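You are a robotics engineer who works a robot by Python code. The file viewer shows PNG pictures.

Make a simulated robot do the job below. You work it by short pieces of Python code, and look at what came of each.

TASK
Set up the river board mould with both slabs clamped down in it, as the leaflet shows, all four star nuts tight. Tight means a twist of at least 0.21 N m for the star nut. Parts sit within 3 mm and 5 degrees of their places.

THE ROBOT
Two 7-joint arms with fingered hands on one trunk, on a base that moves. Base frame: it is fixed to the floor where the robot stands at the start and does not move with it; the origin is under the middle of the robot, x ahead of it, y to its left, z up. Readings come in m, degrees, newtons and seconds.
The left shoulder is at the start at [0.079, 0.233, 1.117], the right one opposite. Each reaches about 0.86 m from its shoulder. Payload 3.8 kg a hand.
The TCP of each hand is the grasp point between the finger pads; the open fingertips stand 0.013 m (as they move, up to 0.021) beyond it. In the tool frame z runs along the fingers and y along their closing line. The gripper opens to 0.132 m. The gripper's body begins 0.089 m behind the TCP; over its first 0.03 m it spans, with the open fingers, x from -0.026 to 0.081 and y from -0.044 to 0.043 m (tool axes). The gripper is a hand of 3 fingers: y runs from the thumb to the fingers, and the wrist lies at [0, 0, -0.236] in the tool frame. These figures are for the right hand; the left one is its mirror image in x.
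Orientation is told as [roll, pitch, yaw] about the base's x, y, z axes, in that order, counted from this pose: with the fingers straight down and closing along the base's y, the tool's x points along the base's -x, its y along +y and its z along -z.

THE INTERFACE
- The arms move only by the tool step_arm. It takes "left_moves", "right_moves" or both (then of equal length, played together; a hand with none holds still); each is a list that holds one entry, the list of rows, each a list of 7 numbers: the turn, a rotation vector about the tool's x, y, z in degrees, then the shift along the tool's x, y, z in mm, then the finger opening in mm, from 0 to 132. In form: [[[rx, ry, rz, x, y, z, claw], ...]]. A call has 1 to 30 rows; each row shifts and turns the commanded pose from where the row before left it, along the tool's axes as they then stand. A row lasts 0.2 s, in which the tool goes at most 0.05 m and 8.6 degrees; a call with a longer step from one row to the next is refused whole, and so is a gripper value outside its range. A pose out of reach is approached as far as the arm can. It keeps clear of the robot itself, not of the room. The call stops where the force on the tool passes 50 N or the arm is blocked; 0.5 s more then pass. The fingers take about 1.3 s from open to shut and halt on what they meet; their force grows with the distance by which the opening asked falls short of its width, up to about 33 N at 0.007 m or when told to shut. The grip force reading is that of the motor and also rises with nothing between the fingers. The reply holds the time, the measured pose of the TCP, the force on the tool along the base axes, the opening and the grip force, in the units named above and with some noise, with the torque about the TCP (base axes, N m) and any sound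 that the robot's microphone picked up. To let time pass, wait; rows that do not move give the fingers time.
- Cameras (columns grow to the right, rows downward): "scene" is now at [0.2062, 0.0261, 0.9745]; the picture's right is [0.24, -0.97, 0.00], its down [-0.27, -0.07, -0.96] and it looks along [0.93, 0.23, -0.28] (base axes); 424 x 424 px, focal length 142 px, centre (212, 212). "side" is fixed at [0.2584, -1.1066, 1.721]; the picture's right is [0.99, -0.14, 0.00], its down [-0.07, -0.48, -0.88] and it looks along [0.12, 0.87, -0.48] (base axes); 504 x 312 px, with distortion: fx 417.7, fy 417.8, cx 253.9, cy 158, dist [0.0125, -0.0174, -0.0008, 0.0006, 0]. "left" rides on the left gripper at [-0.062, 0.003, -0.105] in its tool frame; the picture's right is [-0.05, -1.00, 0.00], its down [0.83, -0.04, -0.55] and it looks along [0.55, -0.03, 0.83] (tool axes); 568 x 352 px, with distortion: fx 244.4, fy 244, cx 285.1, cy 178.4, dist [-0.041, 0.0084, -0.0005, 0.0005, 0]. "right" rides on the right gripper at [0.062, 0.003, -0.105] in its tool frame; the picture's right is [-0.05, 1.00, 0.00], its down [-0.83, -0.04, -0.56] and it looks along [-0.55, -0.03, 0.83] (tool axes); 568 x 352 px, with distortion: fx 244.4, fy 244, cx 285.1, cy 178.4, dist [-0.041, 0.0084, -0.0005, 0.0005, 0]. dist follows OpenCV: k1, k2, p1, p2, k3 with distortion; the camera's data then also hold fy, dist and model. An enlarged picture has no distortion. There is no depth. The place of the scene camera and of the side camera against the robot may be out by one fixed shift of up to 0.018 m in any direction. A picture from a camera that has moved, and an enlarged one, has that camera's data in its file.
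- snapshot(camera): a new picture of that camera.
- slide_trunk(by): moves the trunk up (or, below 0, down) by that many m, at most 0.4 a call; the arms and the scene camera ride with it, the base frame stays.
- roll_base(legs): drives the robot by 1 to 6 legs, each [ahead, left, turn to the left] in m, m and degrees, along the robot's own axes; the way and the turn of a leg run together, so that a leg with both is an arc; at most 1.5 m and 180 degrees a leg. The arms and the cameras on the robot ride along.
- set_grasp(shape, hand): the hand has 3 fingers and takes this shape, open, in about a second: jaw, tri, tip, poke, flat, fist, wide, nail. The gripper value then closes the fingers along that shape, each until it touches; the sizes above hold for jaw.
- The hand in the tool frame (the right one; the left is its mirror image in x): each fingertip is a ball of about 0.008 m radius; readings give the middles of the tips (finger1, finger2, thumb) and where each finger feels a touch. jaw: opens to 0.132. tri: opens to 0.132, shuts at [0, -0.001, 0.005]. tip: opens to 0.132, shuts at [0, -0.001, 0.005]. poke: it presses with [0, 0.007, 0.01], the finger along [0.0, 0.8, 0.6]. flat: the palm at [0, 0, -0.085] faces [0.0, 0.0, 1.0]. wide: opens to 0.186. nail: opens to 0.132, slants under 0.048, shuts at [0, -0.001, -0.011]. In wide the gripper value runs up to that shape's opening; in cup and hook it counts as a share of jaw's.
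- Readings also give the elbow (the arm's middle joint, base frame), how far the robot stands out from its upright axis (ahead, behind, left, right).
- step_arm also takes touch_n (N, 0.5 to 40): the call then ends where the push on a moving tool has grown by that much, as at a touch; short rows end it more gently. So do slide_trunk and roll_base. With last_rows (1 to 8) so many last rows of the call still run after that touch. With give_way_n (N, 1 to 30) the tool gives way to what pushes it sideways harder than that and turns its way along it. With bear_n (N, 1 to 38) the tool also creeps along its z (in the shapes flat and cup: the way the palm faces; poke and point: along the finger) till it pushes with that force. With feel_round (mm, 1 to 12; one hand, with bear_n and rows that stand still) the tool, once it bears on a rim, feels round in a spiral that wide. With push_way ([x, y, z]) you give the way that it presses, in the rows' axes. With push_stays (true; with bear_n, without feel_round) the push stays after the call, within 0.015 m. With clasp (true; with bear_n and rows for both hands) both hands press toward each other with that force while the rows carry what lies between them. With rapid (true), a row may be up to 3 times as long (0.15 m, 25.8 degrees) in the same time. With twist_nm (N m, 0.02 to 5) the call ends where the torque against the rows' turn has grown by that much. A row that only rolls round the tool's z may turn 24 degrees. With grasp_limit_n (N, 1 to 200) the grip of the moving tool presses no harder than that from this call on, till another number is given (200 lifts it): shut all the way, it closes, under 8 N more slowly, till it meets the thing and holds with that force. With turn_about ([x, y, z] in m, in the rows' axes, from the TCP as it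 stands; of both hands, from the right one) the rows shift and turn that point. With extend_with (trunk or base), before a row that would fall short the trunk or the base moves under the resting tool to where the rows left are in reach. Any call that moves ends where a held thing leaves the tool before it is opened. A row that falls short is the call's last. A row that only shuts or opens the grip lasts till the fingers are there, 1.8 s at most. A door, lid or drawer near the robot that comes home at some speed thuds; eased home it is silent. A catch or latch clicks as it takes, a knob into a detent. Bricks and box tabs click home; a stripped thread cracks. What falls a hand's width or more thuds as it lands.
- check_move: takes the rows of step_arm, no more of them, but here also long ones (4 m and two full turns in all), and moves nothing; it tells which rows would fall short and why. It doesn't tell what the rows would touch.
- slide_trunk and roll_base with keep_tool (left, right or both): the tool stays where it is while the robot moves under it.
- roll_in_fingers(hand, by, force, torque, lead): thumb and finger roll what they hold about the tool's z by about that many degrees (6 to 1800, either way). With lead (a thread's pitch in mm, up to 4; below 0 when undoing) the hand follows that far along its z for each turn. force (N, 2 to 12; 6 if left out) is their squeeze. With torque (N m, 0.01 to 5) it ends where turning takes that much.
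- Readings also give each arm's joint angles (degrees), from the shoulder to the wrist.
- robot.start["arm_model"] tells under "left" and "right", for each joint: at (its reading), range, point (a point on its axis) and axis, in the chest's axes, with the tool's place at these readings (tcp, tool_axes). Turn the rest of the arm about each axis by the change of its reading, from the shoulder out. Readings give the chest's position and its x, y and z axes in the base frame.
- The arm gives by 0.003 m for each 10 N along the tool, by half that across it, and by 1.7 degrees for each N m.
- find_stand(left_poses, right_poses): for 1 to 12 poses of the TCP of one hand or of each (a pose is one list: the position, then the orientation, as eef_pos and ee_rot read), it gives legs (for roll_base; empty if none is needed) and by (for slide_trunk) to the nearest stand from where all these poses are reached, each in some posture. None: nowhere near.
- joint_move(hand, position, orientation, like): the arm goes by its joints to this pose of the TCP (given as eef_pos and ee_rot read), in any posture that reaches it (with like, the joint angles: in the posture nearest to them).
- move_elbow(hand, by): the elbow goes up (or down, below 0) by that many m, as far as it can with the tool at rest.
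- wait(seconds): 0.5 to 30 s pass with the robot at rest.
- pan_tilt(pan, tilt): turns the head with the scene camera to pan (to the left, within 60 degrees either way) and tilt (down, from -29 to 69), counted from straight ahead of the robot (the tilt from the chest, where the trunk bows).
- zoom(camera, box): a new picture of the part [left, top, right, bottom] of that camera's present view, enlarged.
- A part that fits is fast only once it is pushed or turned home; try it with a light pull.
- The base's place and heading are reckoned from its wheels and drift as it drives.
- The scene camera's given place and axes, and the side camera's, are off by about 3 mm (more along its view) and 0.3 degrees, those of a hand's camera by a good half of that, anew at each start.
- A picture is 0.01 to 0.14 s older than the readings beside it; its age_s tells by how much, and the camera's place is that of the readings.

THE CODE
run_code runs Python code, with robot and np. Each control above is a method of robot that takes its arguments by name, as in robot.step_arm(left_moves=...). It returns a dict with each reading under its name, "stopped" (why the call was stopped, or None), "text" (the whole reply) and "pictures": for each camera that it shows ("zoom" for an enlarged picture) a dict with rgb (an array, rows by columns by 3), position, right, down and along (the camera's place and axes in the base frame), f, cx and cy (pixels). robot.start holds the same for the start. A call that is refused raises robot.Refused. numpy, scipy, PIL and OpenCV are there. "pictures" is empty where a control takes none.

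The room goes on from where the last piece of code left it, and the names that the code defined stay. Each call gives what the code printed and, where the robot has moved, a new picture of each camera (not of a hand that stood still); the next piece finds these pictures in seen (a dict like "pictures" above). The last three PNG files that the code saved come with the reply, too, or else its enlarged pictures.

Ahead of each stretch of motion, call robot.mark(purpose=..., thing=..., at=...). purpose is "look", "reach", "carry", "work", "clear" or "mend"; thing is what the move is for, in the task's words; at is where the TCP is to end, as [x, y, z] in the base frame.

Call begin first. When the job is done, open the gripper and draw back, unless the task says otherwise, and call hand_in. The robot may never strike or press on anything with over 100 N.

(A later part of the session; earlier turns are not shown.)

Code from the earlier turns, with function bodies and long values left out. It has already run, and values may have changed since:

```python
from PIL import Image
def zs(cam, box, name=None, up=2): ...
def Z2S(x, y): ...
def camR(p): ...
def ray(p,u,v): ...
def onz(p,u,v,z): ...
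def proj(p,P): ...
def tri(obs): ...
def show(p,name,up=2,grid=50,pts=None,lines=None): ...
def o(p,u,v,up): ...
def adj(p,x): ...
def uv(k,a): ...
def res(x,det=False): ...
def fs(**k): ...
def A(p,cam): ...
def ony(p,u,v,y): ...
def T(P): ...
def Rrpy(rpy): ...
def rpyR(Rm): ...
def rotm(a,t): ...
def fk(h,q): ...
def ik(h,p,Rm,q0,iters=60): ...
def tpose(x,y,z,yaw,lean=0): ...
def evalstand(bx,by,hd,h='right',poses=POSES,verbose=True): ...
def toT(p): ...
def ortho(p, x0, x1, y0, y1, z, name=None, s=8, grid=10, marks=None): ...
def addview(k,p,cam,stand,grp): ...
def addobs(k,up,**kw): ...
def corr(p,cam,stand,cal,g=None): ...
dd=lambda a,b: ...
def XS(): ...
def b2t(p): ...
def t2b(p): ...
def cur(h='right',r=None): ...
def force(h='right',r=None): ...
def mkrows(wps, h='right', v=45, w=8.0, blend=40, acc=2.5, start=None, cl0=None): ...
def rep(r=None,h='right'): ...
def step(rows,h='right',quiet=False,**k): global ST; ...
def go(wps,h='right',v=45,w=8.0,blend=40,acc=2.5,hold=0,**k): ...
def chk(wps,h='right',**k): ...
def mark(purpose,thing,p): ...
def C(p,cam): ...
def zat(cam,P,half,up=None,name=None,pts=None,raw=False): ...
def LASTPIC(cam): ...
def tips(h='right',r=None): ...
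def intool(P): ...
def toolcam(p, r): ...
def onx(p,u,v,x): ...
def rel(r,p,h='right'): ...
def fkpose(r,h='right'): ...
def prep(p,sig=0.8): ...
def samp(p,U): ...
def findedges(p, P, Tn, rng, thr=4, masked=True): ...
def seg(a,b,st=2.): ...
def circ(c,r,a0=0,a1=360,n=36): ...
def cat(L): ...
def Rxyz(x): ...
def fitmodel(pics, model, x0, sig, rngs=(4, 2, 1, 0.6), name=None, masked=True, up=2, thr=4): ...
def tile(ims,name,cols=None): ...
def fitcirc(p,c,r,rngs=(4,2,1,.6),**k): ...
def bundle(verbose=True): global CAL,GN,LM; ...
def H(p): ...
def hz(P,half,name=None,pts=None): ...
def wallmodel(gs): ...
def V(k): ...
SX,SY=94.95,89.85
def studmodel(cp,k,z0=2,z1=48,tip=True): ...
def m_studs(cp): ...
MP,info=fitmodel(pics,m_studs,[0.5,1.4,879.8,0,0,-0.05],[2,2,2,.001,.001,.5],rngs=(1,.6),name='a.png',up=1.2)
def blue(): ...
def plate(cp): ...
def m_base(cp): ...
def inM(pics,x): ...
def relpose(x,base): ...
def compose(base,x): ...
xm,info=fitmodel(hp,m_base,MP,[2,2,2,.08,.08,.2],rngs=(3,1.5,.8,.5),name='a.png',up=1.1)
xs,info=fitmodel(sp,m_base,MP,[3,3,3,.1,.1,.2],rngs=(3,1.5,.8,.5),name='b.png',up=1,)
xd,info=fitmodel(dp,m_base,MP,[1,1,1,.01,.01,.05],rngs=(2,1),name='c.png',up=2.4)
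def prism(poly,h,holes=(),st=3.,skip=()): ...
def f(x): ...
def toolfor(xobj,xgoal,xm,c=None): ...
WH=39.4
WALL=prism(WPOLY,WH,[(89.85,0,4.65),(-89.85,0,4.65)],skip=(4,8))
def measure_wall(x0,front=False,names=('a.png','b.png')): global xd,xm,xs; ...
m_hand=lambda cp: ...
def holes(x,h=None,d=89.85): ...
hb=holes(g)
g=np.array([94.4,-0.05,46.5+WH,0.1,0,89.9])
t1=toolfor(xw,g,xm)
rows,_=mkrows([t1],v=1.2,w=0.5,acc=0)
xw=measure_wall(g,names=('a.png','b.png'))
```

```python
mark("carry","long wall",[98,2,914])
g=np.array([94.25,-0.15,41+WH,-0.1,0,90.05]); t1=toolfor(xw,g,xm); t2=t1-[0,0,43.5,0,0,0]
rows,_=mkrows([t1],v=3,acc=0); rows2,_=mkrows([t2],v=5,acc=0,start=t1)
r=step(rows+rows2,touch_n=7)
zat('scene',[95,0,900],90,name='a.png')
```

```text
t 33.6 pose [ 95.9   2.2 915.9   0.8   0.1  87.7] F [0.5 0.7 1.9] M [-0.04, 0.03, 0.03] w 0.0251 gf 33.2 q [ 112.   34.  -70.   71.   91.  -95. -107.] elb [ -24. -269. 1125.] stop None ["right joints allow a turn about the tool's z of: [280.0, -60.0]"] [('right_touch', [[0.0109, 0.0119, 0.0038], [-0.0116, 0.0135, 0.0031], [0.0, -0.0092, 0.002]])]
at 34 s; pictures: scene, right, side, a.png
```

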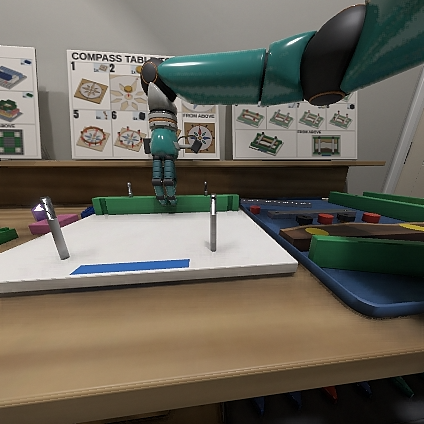

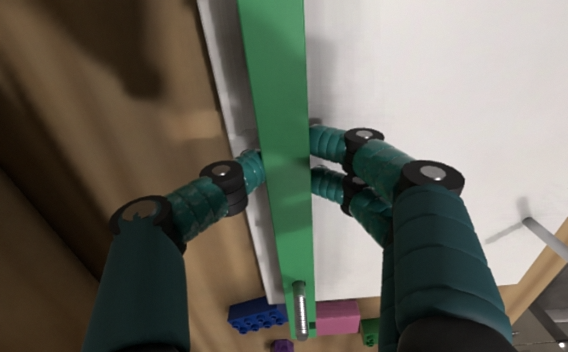

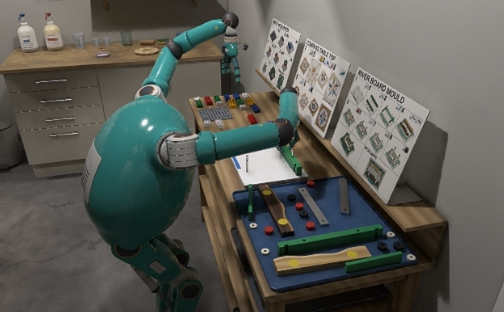

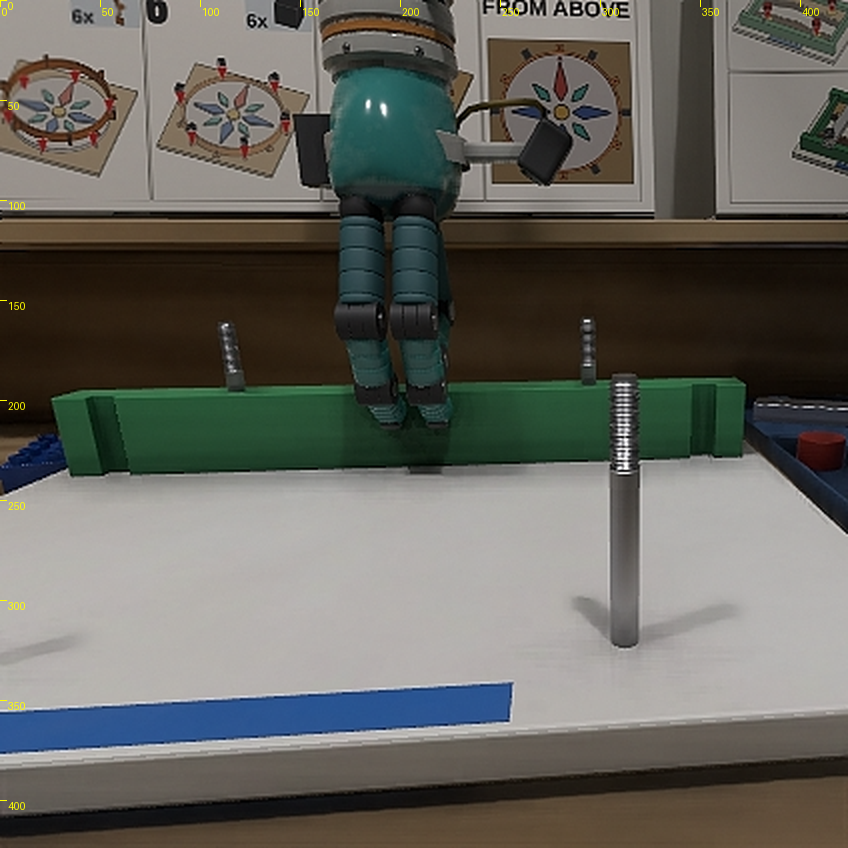

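```python
m_scene=lambda cp: cat(studmodel(cp,'FL')+studmodel(cp,'FR')+studmodel(cp,'BL',41,50)+studmodel(cp,'BR',41,50)+blue()+[l for l in plate(cp) if abs(l[1][0,0])>.9])
xw=measure_wall(np.array([94.3,0,WH,0,0,90]),names=('a.png',None))
q=inM([hz([95,90,935],45)],xm)
x,info=fitmodel(q,lambda cp:cat(studmodel(cp,'BL',41,50)),np.zeros(6),[2,2,.01,.001,.001,.001],rngs=(1.5,.8,.4),name='b.png'); print('BL stud',x[:3],info)
x,info=fitcirc(q[0],[94.3,90,WH],4.65,rngs=(1,.5),masked=False); print('hole',x[:3],info)
q=inM([zat('side',[95,-90,935],20)],xd)
x,info=fitmodel(q,lambda cp:cat(studmodel(cp,'BR',41,70,tip=False)),np.zeros(6),[2,.01,.01,.001,.001,.001],rngs=(1.5,.8),name='c.png'); print('BR stud',x[:3],info)
```

```text
hand [-0.08  1.66  1.35  0.01 -0.13  0.13] (126, 0.99, 0.07)
scene [-0.09  0.68  0.02 -0.01  0.11 -0.03] (501, 0.97, 0.18)
wall [94.61 -0.31 39.68 -0.59 -0.01 89.93] (1005, 0.89, 0.39)
holes bottom [array([ 94.91, -90.15,   0.27]), array([95.13, 89.55,  0.29])]
BL stud [-0.1086 -0.1488 -0.    ] (6, 1.0, 0.21)
hole [94.7291 89.6954 39.4   ] (25, 0.76, 0.32)
BR stud [ 0.1999 -0.      0.    ] (20, 1.0, 0.29)
at 34 s; pictures: a.png, b.png, c.png
```

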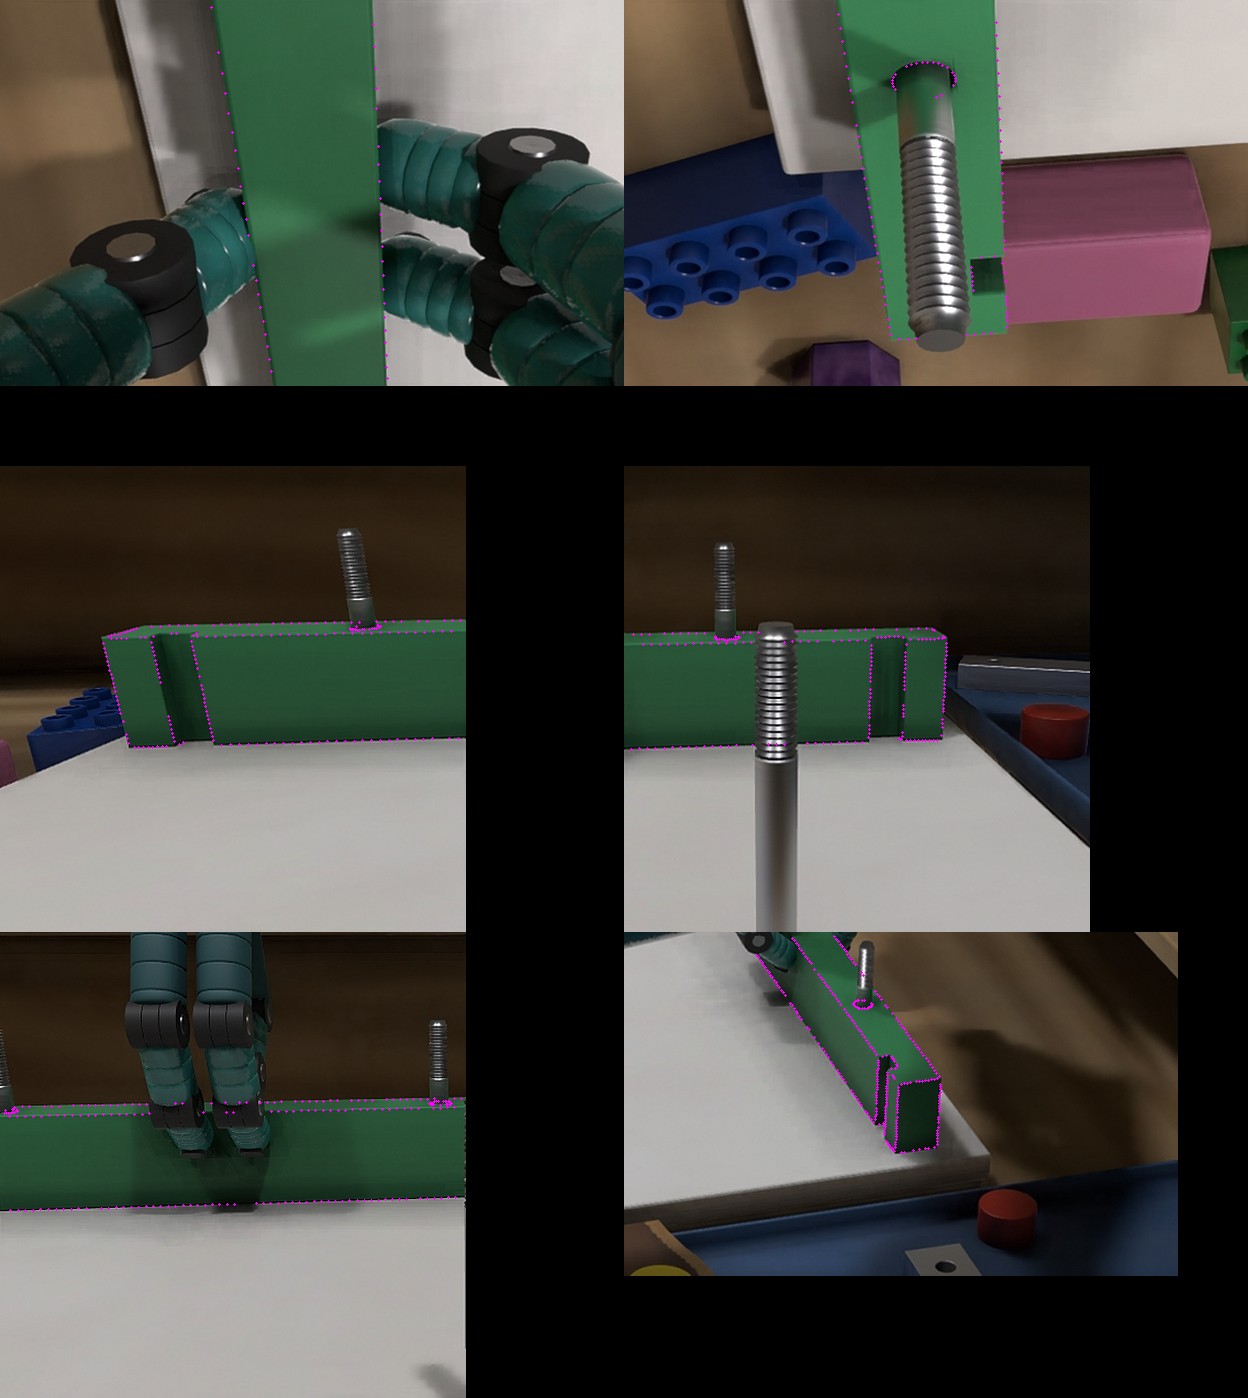

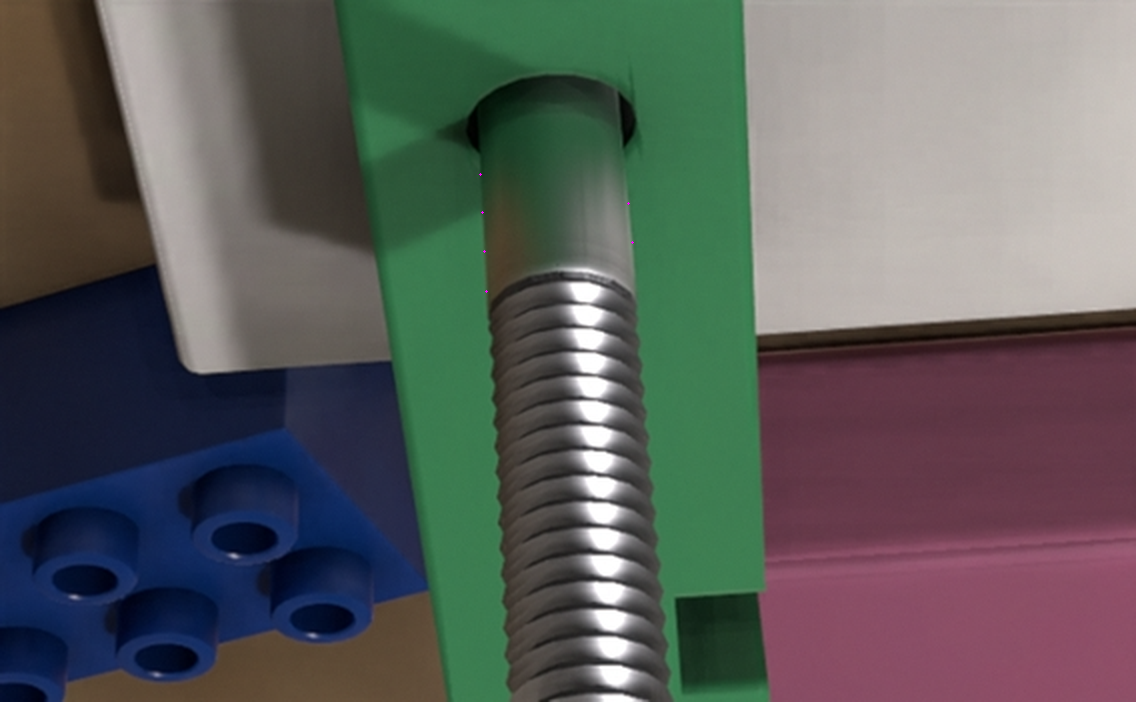

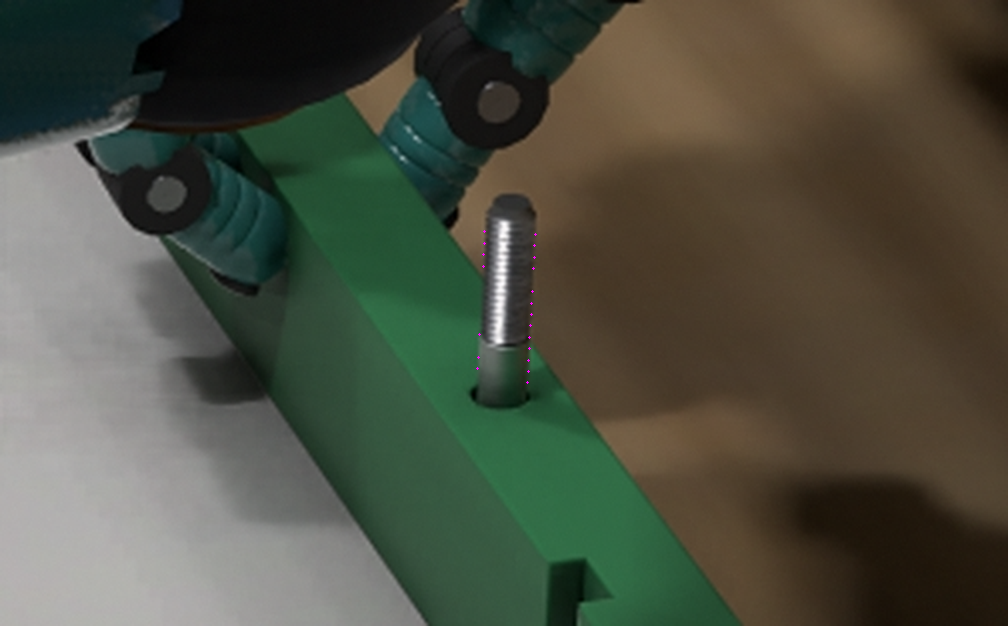

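```python
c=cur()
mark("clear","long wall",[c[0],c[1],990])
step([[0,0,0,0,0,0,38]],quiet=True)
mark("reach","second long wall",[50,-563,898])
go([[c[0]-3,c[1],990,0,0,87],[50,-300,1005,0,0,40],[50.3,-563,985,0,0,0.3],[None,None,930]],blend=[35,80,40])
pics=[hz([50,-560,902],110),hz([165,-560,902],65)]
xb,info=fitmodel(pics,WALL,[50.3,-563.5,903.5,0,0,180.3],[3,3,1,.01,.01,1],rngs=(4,2,1,.6),name='a.png',up=1.2,masked=False); print(xb,info)
```

```text
t 39.4 pose [  51.4 -564.5  931.3   -0.1    0.2    0.5] F [ 0.3 -0.1  0.1] M [0.0, -0.01, -0.02] w 0.0365 gf 0.0 q [ 82. 110. -66.  88. 107. -83. -80.] elb [-244. -590. 1198.] stop None ["right joints allow a turn about the tool's z of: [250.0, -90.0]"] []
[  50.3909 -564.8012  903.7407   -0.        0.0007  180.3366] (184, 0.99, 0.11)
at 39 s; pictures: scene, right, side, a.png
```

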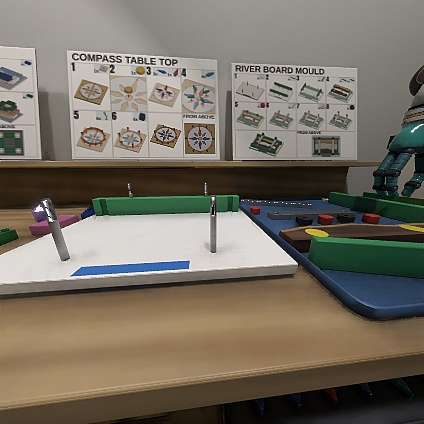

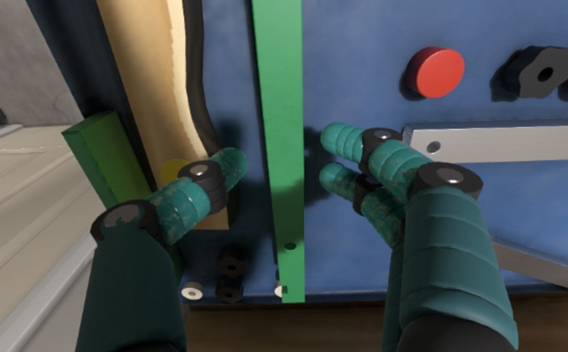

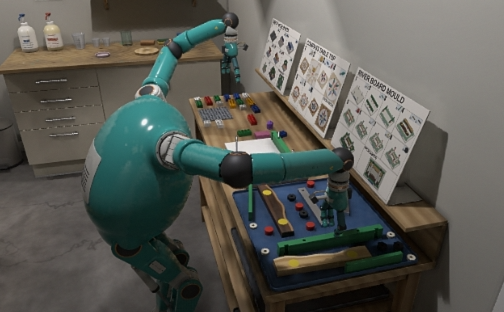

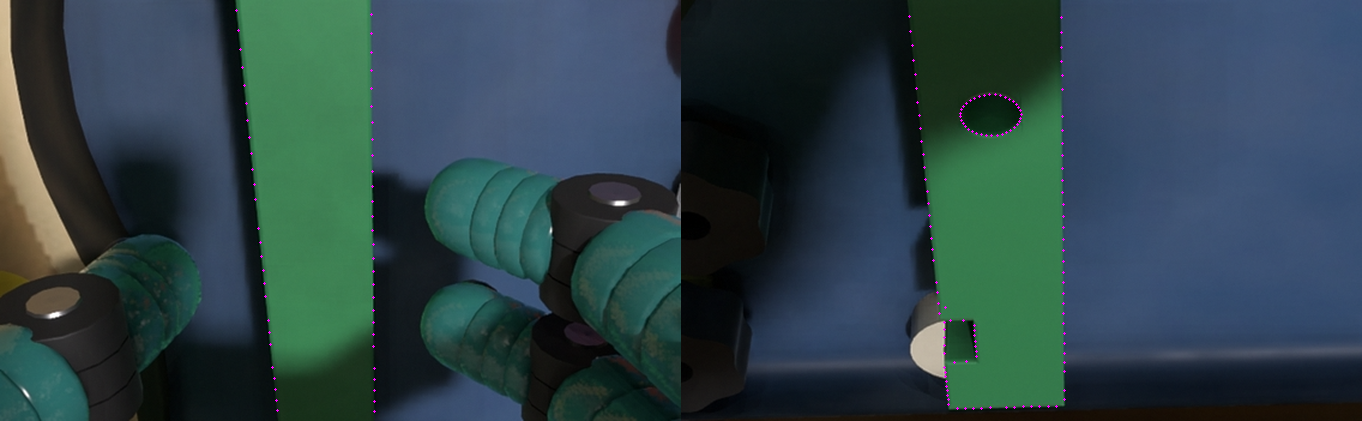

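```python
rows,_=mkrows([[xb[0],xb[1],xb[2]-7,0,0,xb[5]-180,32]],v=14,acc=1.5)
step(rows+[[0,0,0,0,0,0,0]])
mark("carry","second long wall",[-94.5,1.4,915])
c=cur()
go([[c[0],c[1],935,0,0,0.3],[-5,-520,975,0,0,3],[-10,-400,1008,0,0,32],[-35,-130,1008,0,0,82],[-66,2,996,0,0,87.8]],v=40,w=7,blend=[20,50,80,60])
```

```text
t 41.6 pose [  51.6 -563.5  895.3   -0.1    0.2    0.5] F [-0.7  0.9  0. ] M [0.05, 0.02, 0.02] w 0.0197 gf 33.2 q [ 78. 109. -68.  89. 107. -77. -80.] elb [-241. -590. 1188.] stop None ["right joints allow a turn about the tool's z of: [250.0, -90.0]"] [('right_touch', [[0.0115, 0.0112, 0.0044], [-0.0106, 0.0109, 0.0048], [0.0, -0.011, 0.0027]])]
t 46.0 pose [-64.1   3.2 994.1   0.2  -0.2  87.5] F [-0.8 -0.2 -2.9] M [-0.02, 0.04, -0.04] w 0.019 gf 32.9 q [ 118.   40.  -63.  105.  102. -100.  -75.] elb [ -28. -290. 1170.] stop None ["right joints allow a turn about the tool's z of: [280.0, -90.0]"] [('right_touch', [[0.0115, 0.0106, 0.0053], [-0.0115, 0.0115, 0.005], [-0.0002, -0.0112, 0.003]])]
at 46 s; pictures: scene, right, side
```

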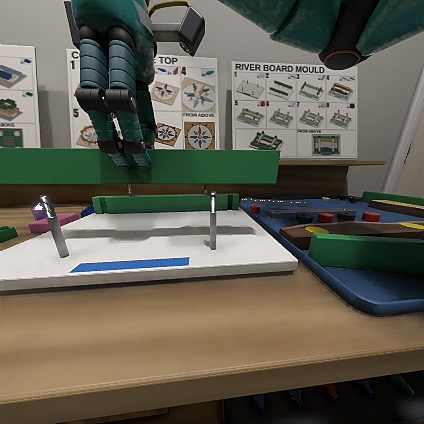

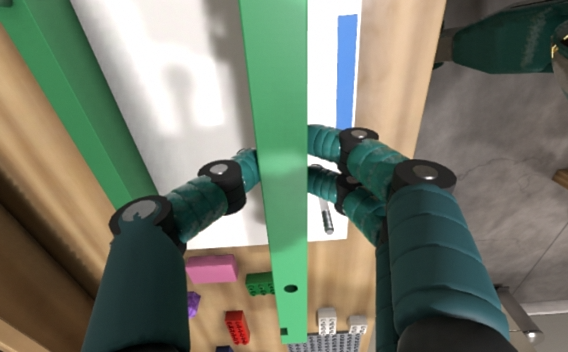

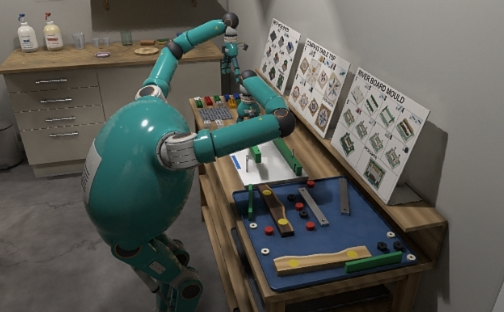

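```python
def blank(): Image.new('RGB',(8,8)).save('z.png')
def measure_front(x0,names=('a.png','b.png'),rngs=(2,1.4,1,.7,.5)):
    global xm,xs,xd
    P=compose(MP,x0)[:3]; zb=min(50,x0[2]-WH-4)
    hp=[hz([-120,-10,880],90),hz([-100,130,900],80),hz([20,184,880],110)]
    xm,info=fitmodel(hp,lambda cp: cat((studmodel(cp,'FL') if x0[0]>-80 else [])+blue()+[l for l in plate(cp) if l[0][0,0]<100]),MP,[2,2,2,.04,.04,.15],rngs=(4,2,1,.5),name=names[1],up=1); print('hand',(xm-MP).round(2),info)
    sp=[zat('scene',[-95,90,915],45),zat('scene',[-95,-90,915],45),zat('scene',[-120,0,880],70)]
    xs,info=fitmodel(sp,lambda cp: cat(sum([studmodel(cp,k,2,zb,tip=x0[2]>117) for k in('FL','FR')],[])+blue()),MP,[3,3,3,.06,.06,.1],rngs=(3,1.5,.8,.5)); print('scene',(xs-MP).round(2),info)
    hw=[hz(P+[0,-10,0],110),hz(P+[0,125,0],65)]
    sw=[zat('scene',P+[0,90,-35],70),zat('scene',P+[0,-130,-35],55)]
    dw=[zat('side',P+[0,-150,-25],35)]
    allp=inM(hw,xm)+inM(sw,xs)+inM(dw,xd)
    x,info=fitmodel(allp,WALL,x0,[3,3,3,2,2,2],rngs=rngs,name=names[0],up=1.1,masked=False); print('wall',x.round(2),info)
    print('holes bottom',holes(x).round(2).tolist())
    return x
c=cur(); hw=[hz(c[:3]+[0,-10,6],110),hz(c[:3]+[0,125,6],65)]
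x0,info=fitmodel(hw,WALL,[c[0],c[1],c[2]+7.5,0,0,c[5]+180],[2,2,1,.1,.5,2],rngs=(5,3,2,1,.5),masked=False); print(x0,info)
xw=measure_front(relpose(x0,MP+[2,1.5,1.2,0,0,0]),rngs=(3,2,1.4,1,.7,.5))
```

```text
[ -63.3949    2.12   1002.4455    0.0081    0.6958  267.4256] (170, 0.98, 0.16)
hand [ 1.64  1.44  1.16 -0.08 -0.    0.08] (215, 1.0, 0.17)
scene [ 0.19  0.86  0.07 -0.    0.   -0.02] (275, 0.99, 0.21)
wall [-65.48  -1.56 122.82   1.44   0.37 -92.52] (459, 0.88, 0.36)
holes bottom [[-60.52, 88.42, 84.02], [-68.43, -91.11, 82.85]]
at 46 s; pictures: b.png, a.png
```

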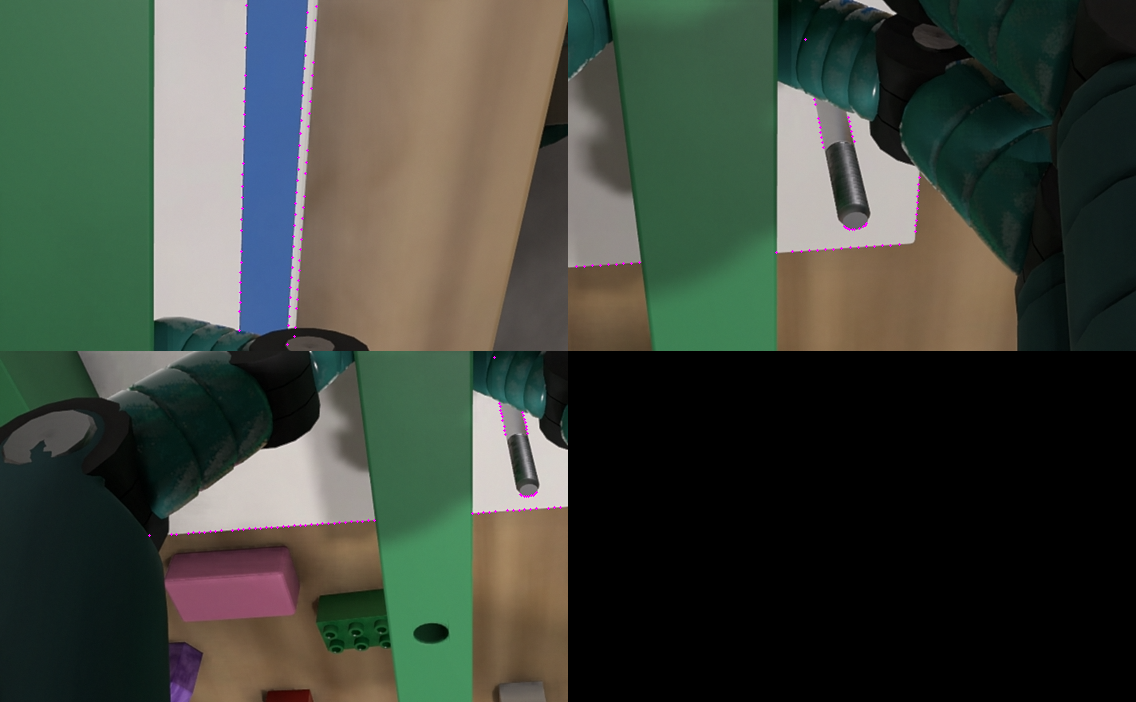

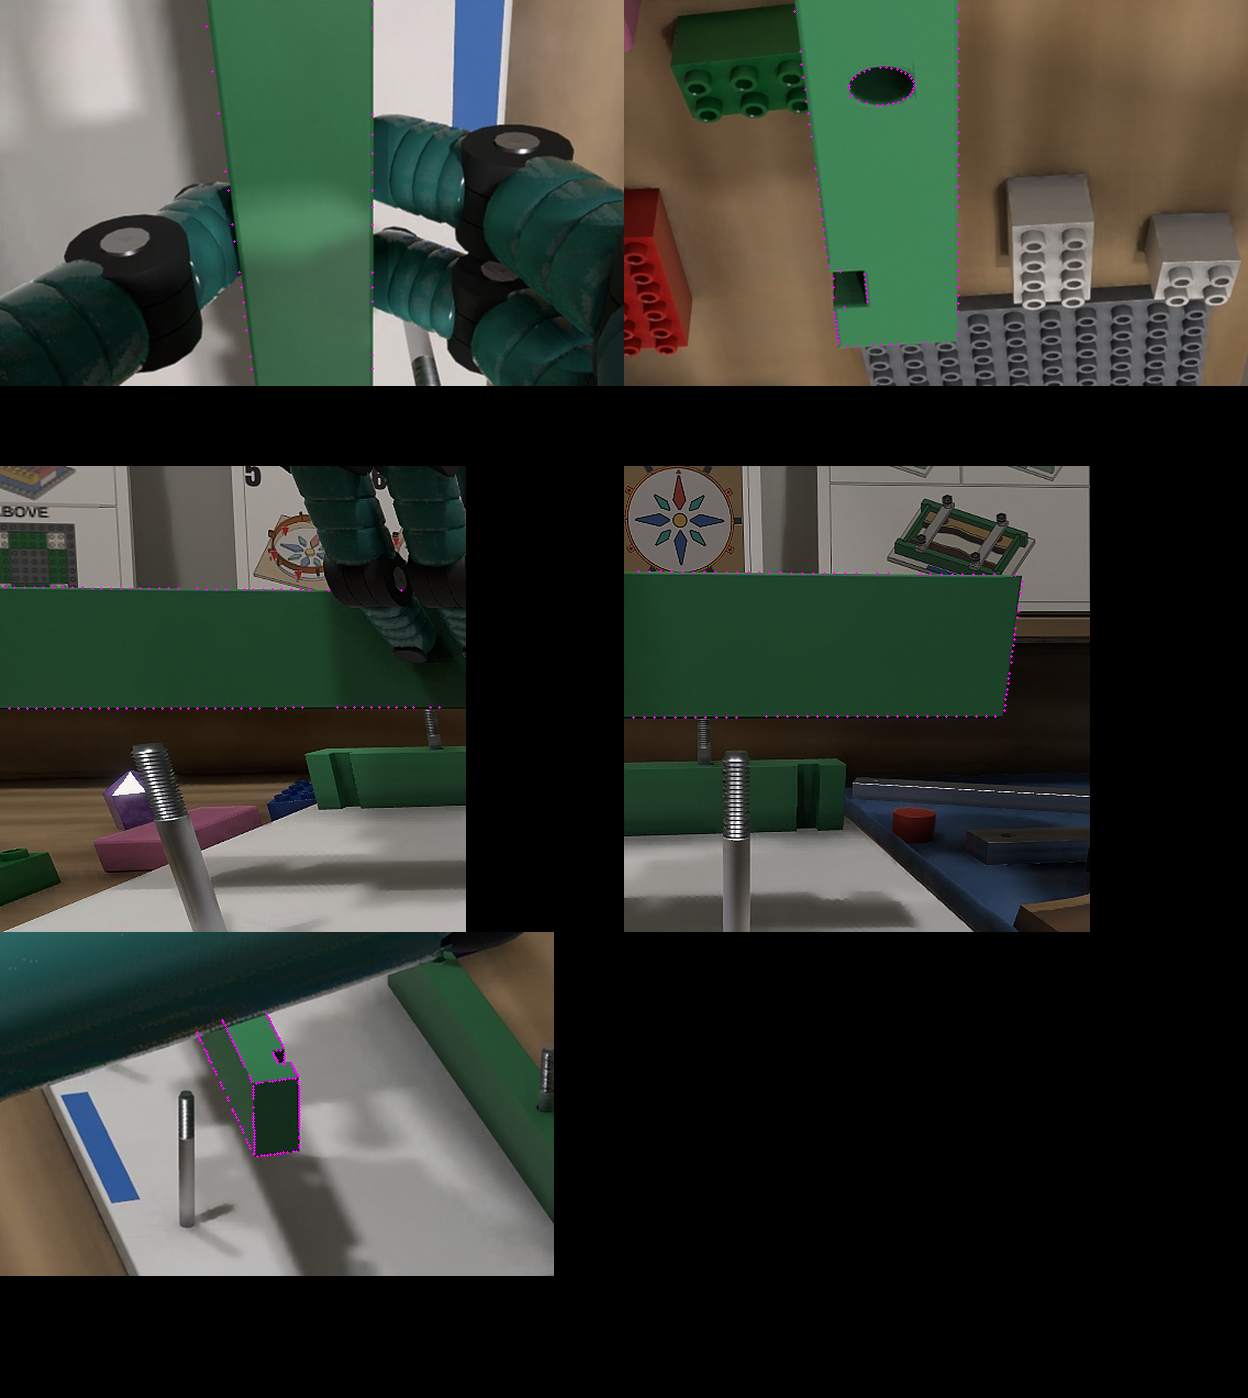

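```python
goal=np.array([-SX,0,73.7+3+WH,0.4,0,-90]); t=toolfor(xw,goal,xm); print(t)
go([t],v=12,acc=1.5)
xw=measure_front(goal)
```

```text
[-93.8394   4.5756 987.3812   1.2463   0.1746  89.9945]
t 47.1 pose [-94.2   4.5 987.7   0.8   0.3  90.1] F [ 1.3 -0.3 -2.1] M [0.0, -0.04, 0.02] w 0.019 gf 32.8 q [118.  38. -64. 109. 103. -99. -72.] elb [ -30. -284. 1172.] stop None ["right joints allow a turn about the tool's z of: [270.0, -100.0]"] [('right_touch', [[0.0121, 0.0114, 0.0045], [-0.0115, 0.0105, 0.005], [0.0003, -0.0114, 0.0029]])]
hand [ 1.9  -0.1   3.73 -0.   -0.    0.1 ] (120, 1.0, 0.12)
scene [ 0.05  0.68  0.2  -0.    0.   -0.03] (267, 0.99, 0.15)
wall [-95.65  -0.41 115.09   0.71  -0.25 -89.91] (426, 0.85, 0.33)
holes bottom [[-95.3, 89.27, 75.31], [-95.02, -90.43, 76.08]]
at 47 s; pictures: scene, right, side, b.png, a.png
```

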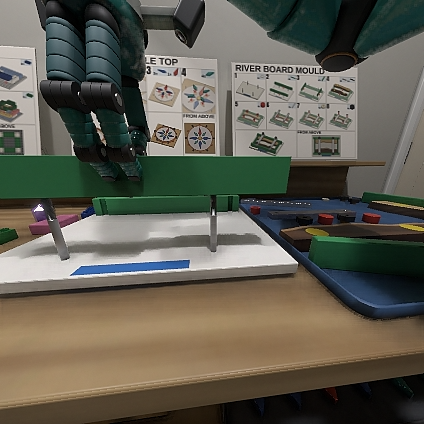

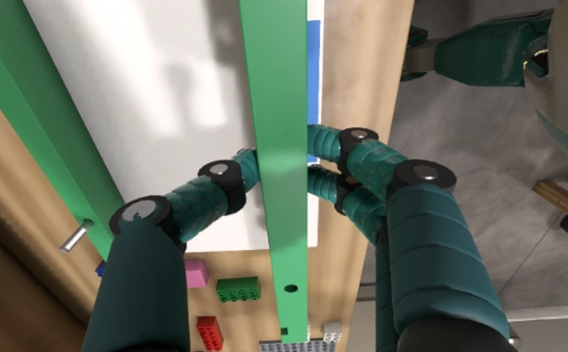

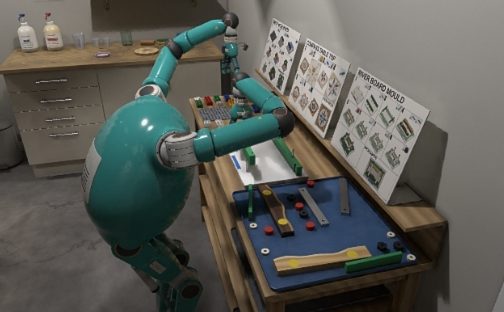

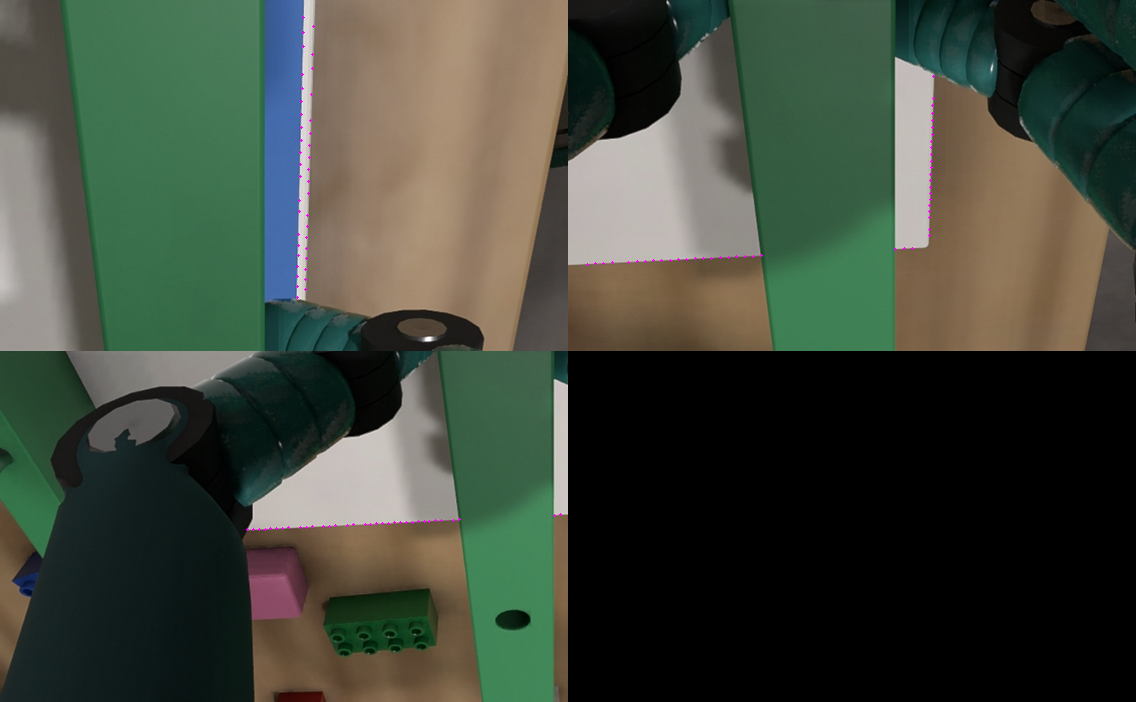

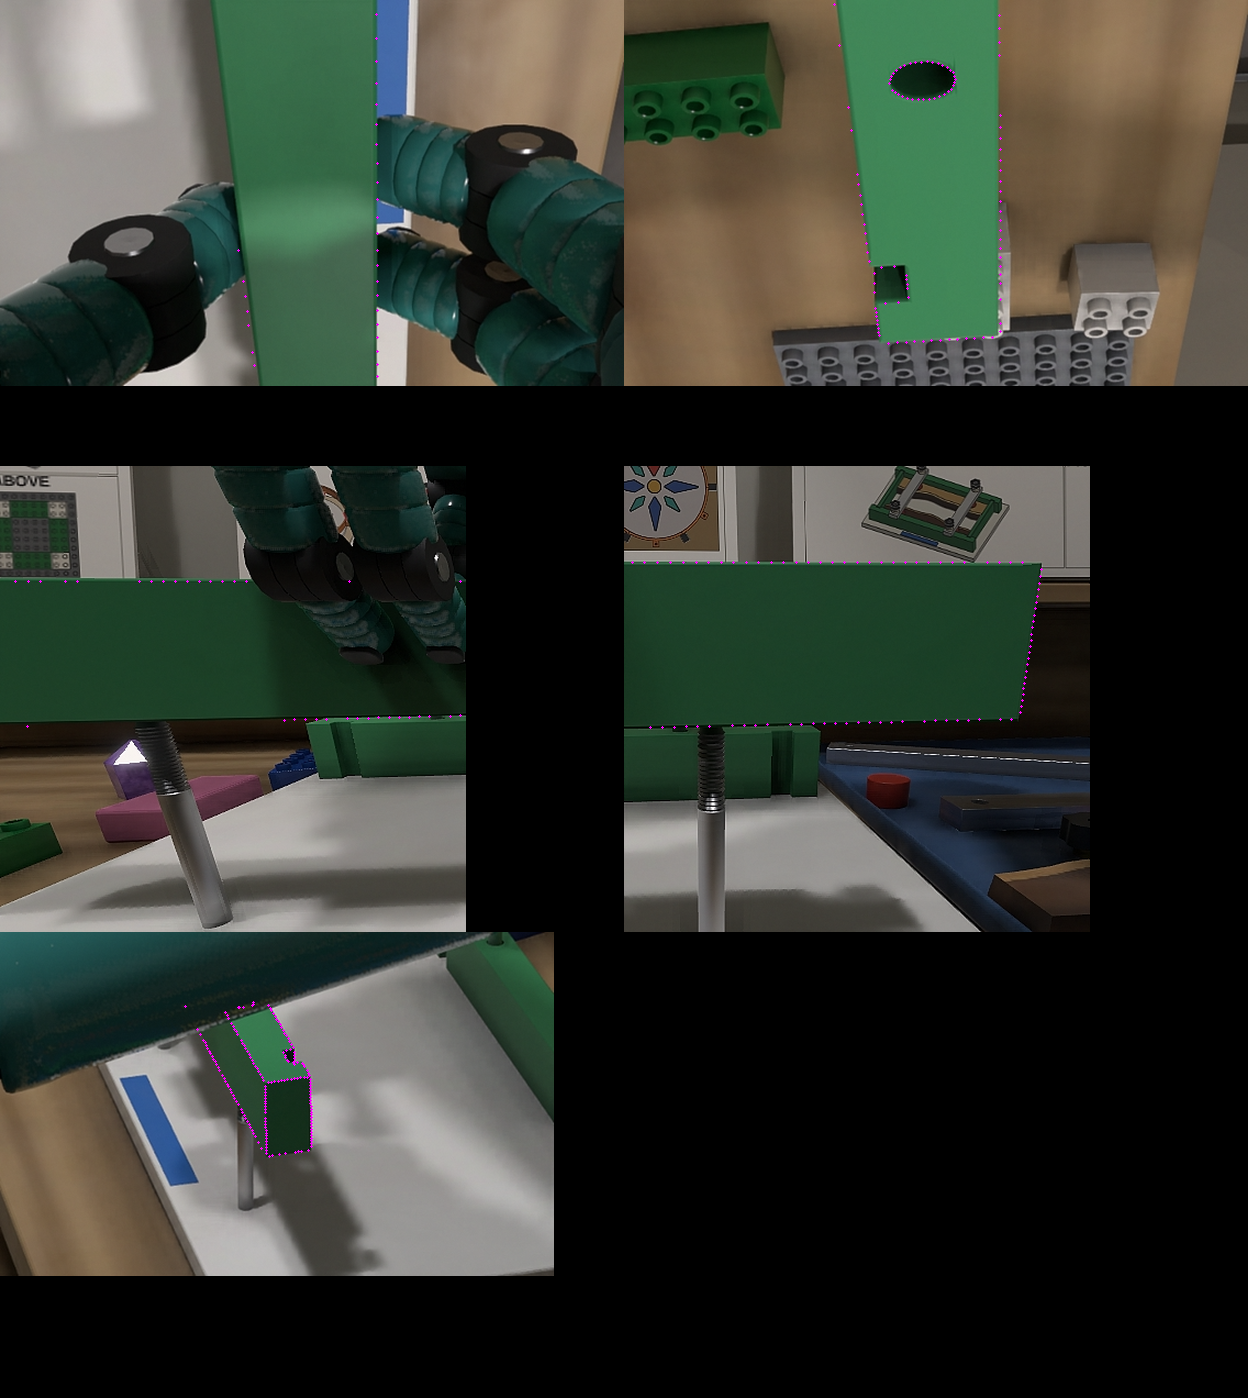

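```python
def measure_front(x0,names=('a.png','b.png'),rngs=(2,1.4,1,.7,.5)):
    global xm,xs,xd
    P=compose(MP,x0)[:3]; zb=min(50,x0[2]-WH-4)
    hp=[hz([-120,-35,880],70),hz([-120,130,880],80),hz([0,184,880],90),hz([95,90,930],60)]
    def mh(cp): return cat(studmodel(cp,'BL',41,50)+[circ([SX,SY,73.7],3.25,n=24),seg([-126.9,-59,0],[-126.9,30,0],1.5),seg([-126.5,-59.9,0],[-121,-59.9,0],.4)]+[l for l in plate(cp) if l[0][0,0]<100])
    xm,info=fitmodel(hp,mh,MP+[1.8,1.4,1.2,0,0,0],[2,2,2,.04,.04,.15],rngs=(3,2,1,.5),name=names[1],up=1); print('hand',(xm-MP).round(2),info)
    sp=[zat('scene',[-95,90,915],45),zat('scene',[-95,-90,915],45),zat('scene',[-120,0,880],70)]
    xs,info=fitmodel(sp,lambda cp: cat(sum([studmodel(cp,k,2,zb,tip=x0[2]>117) for k in('FL','FR')],[])+blue()),MP,[3,3,3,.06,.06,.1],rngs=(3,1.5,.8,.5)); print('scene',(xs-MP).round(2),info)
    hw=[hz(P+[0,-10,0],110),hz(P+[0,125,0],65)]
    sw=[zat('scene',P+[0,90,-35],70),zat('scene',P+[0,-130,-35],55)]
    dw=[zat('side',P+[0,-150,-25],35)]
    allp=inM(hw,xm)+inM(sw,xs)+inM(dw,xd)
    x,info=fitmodel(allp,WALL,x0,[3,3,3,2,2,2],rngs=rngs,name=names[0],up=1.1,masked=False); print('wall',x.round(2),info)
    print('holes bottom',holes(x).round(2).tolist())
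    if not any(names): blank()
    return x
xw=measure_front(xw,names=(None,'c.png'))
def goal_h(hL,hR,roll=0.3):  # wall pose from wished hole bottoms (left, right), front wall
    hL,hR=np.array(hL,float),np.array(hR,float); d=hR-hL
    g=np.array([0,0,0,roll,-np.degrees(np.arcsin(d[2]/179.7)),np.degrees(np.arctan2(d[1],d[0]))]); g[:3]+=(hL+hR)/2-holes(g).mean(0); return g
g1=goal_h([-SX,SY,75],[-SX,-SY,75]); g2=goal_h([-SX,SY,53],[-SX,-SY,53])
t1=toolfor(xw,g1,xm); t2=toolfor(xw,g2,xm)
rows,_=mkrows([t1],v=2,acc=0); rows2,_=mkrows([t2],v=3.5,acc=0,start=t1)
r=step(rows+rows2,touch_n=3.5)
xw=measure_front(g2 if not r['stopped'] else g1)
```

```text
hand [ 1.33  2.57 -0.79  0.7  -0.    0.04] (152, 0.88, 0.13)
scene [ 0.05  0.68  0.19  0.    0.01 -0.02] (272, 0.98, 0.15)
wall [-95.31  -0.48 115.67   0.73   0.02 -90.  ] (423, 0.87, 0.29)
holes bottom [[-94.8, 89.38, 76.31], [-94.81, -90.32, 76.23]]
t 49.2 pose [-92.8   5.4 964.6   1.4   0.3  90.1] F [-0.3  0.5 -1.9] M [0.01, 0.01, -0.02] w 0.019 gf 33.4 q [115.  38. -65. 110. 101. -98. -72.] elb [ -27. -284. 1154.] stop None ["right joints allow a turn about the tool's z of: [250.0, -100.0]"] [('right_touch', [[0.0112, 0.0112, 0.0046], [-0.0117, 0.0109, 0.0051], [0.0, -0.0111, 0.0028]])]
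hand [ 2.2   2.48  1.57 -0.34 -0.    0.03] (161, 0.76, 0.21)
scene [ 0.15  0.68  0.15 -0.    0.   -0.03] (264, 0.98, 0.19)
wall [-94.57   0.45  93.     0.5    0.01 -90.02] (551, 0.89, 0.29)
holes bottom [[-94.19, 90.3, 53.61], [-94.26, -89.4, 53.59]]
at 49 s; pictures: scene, right, side, c.png, b.png, a.png
```

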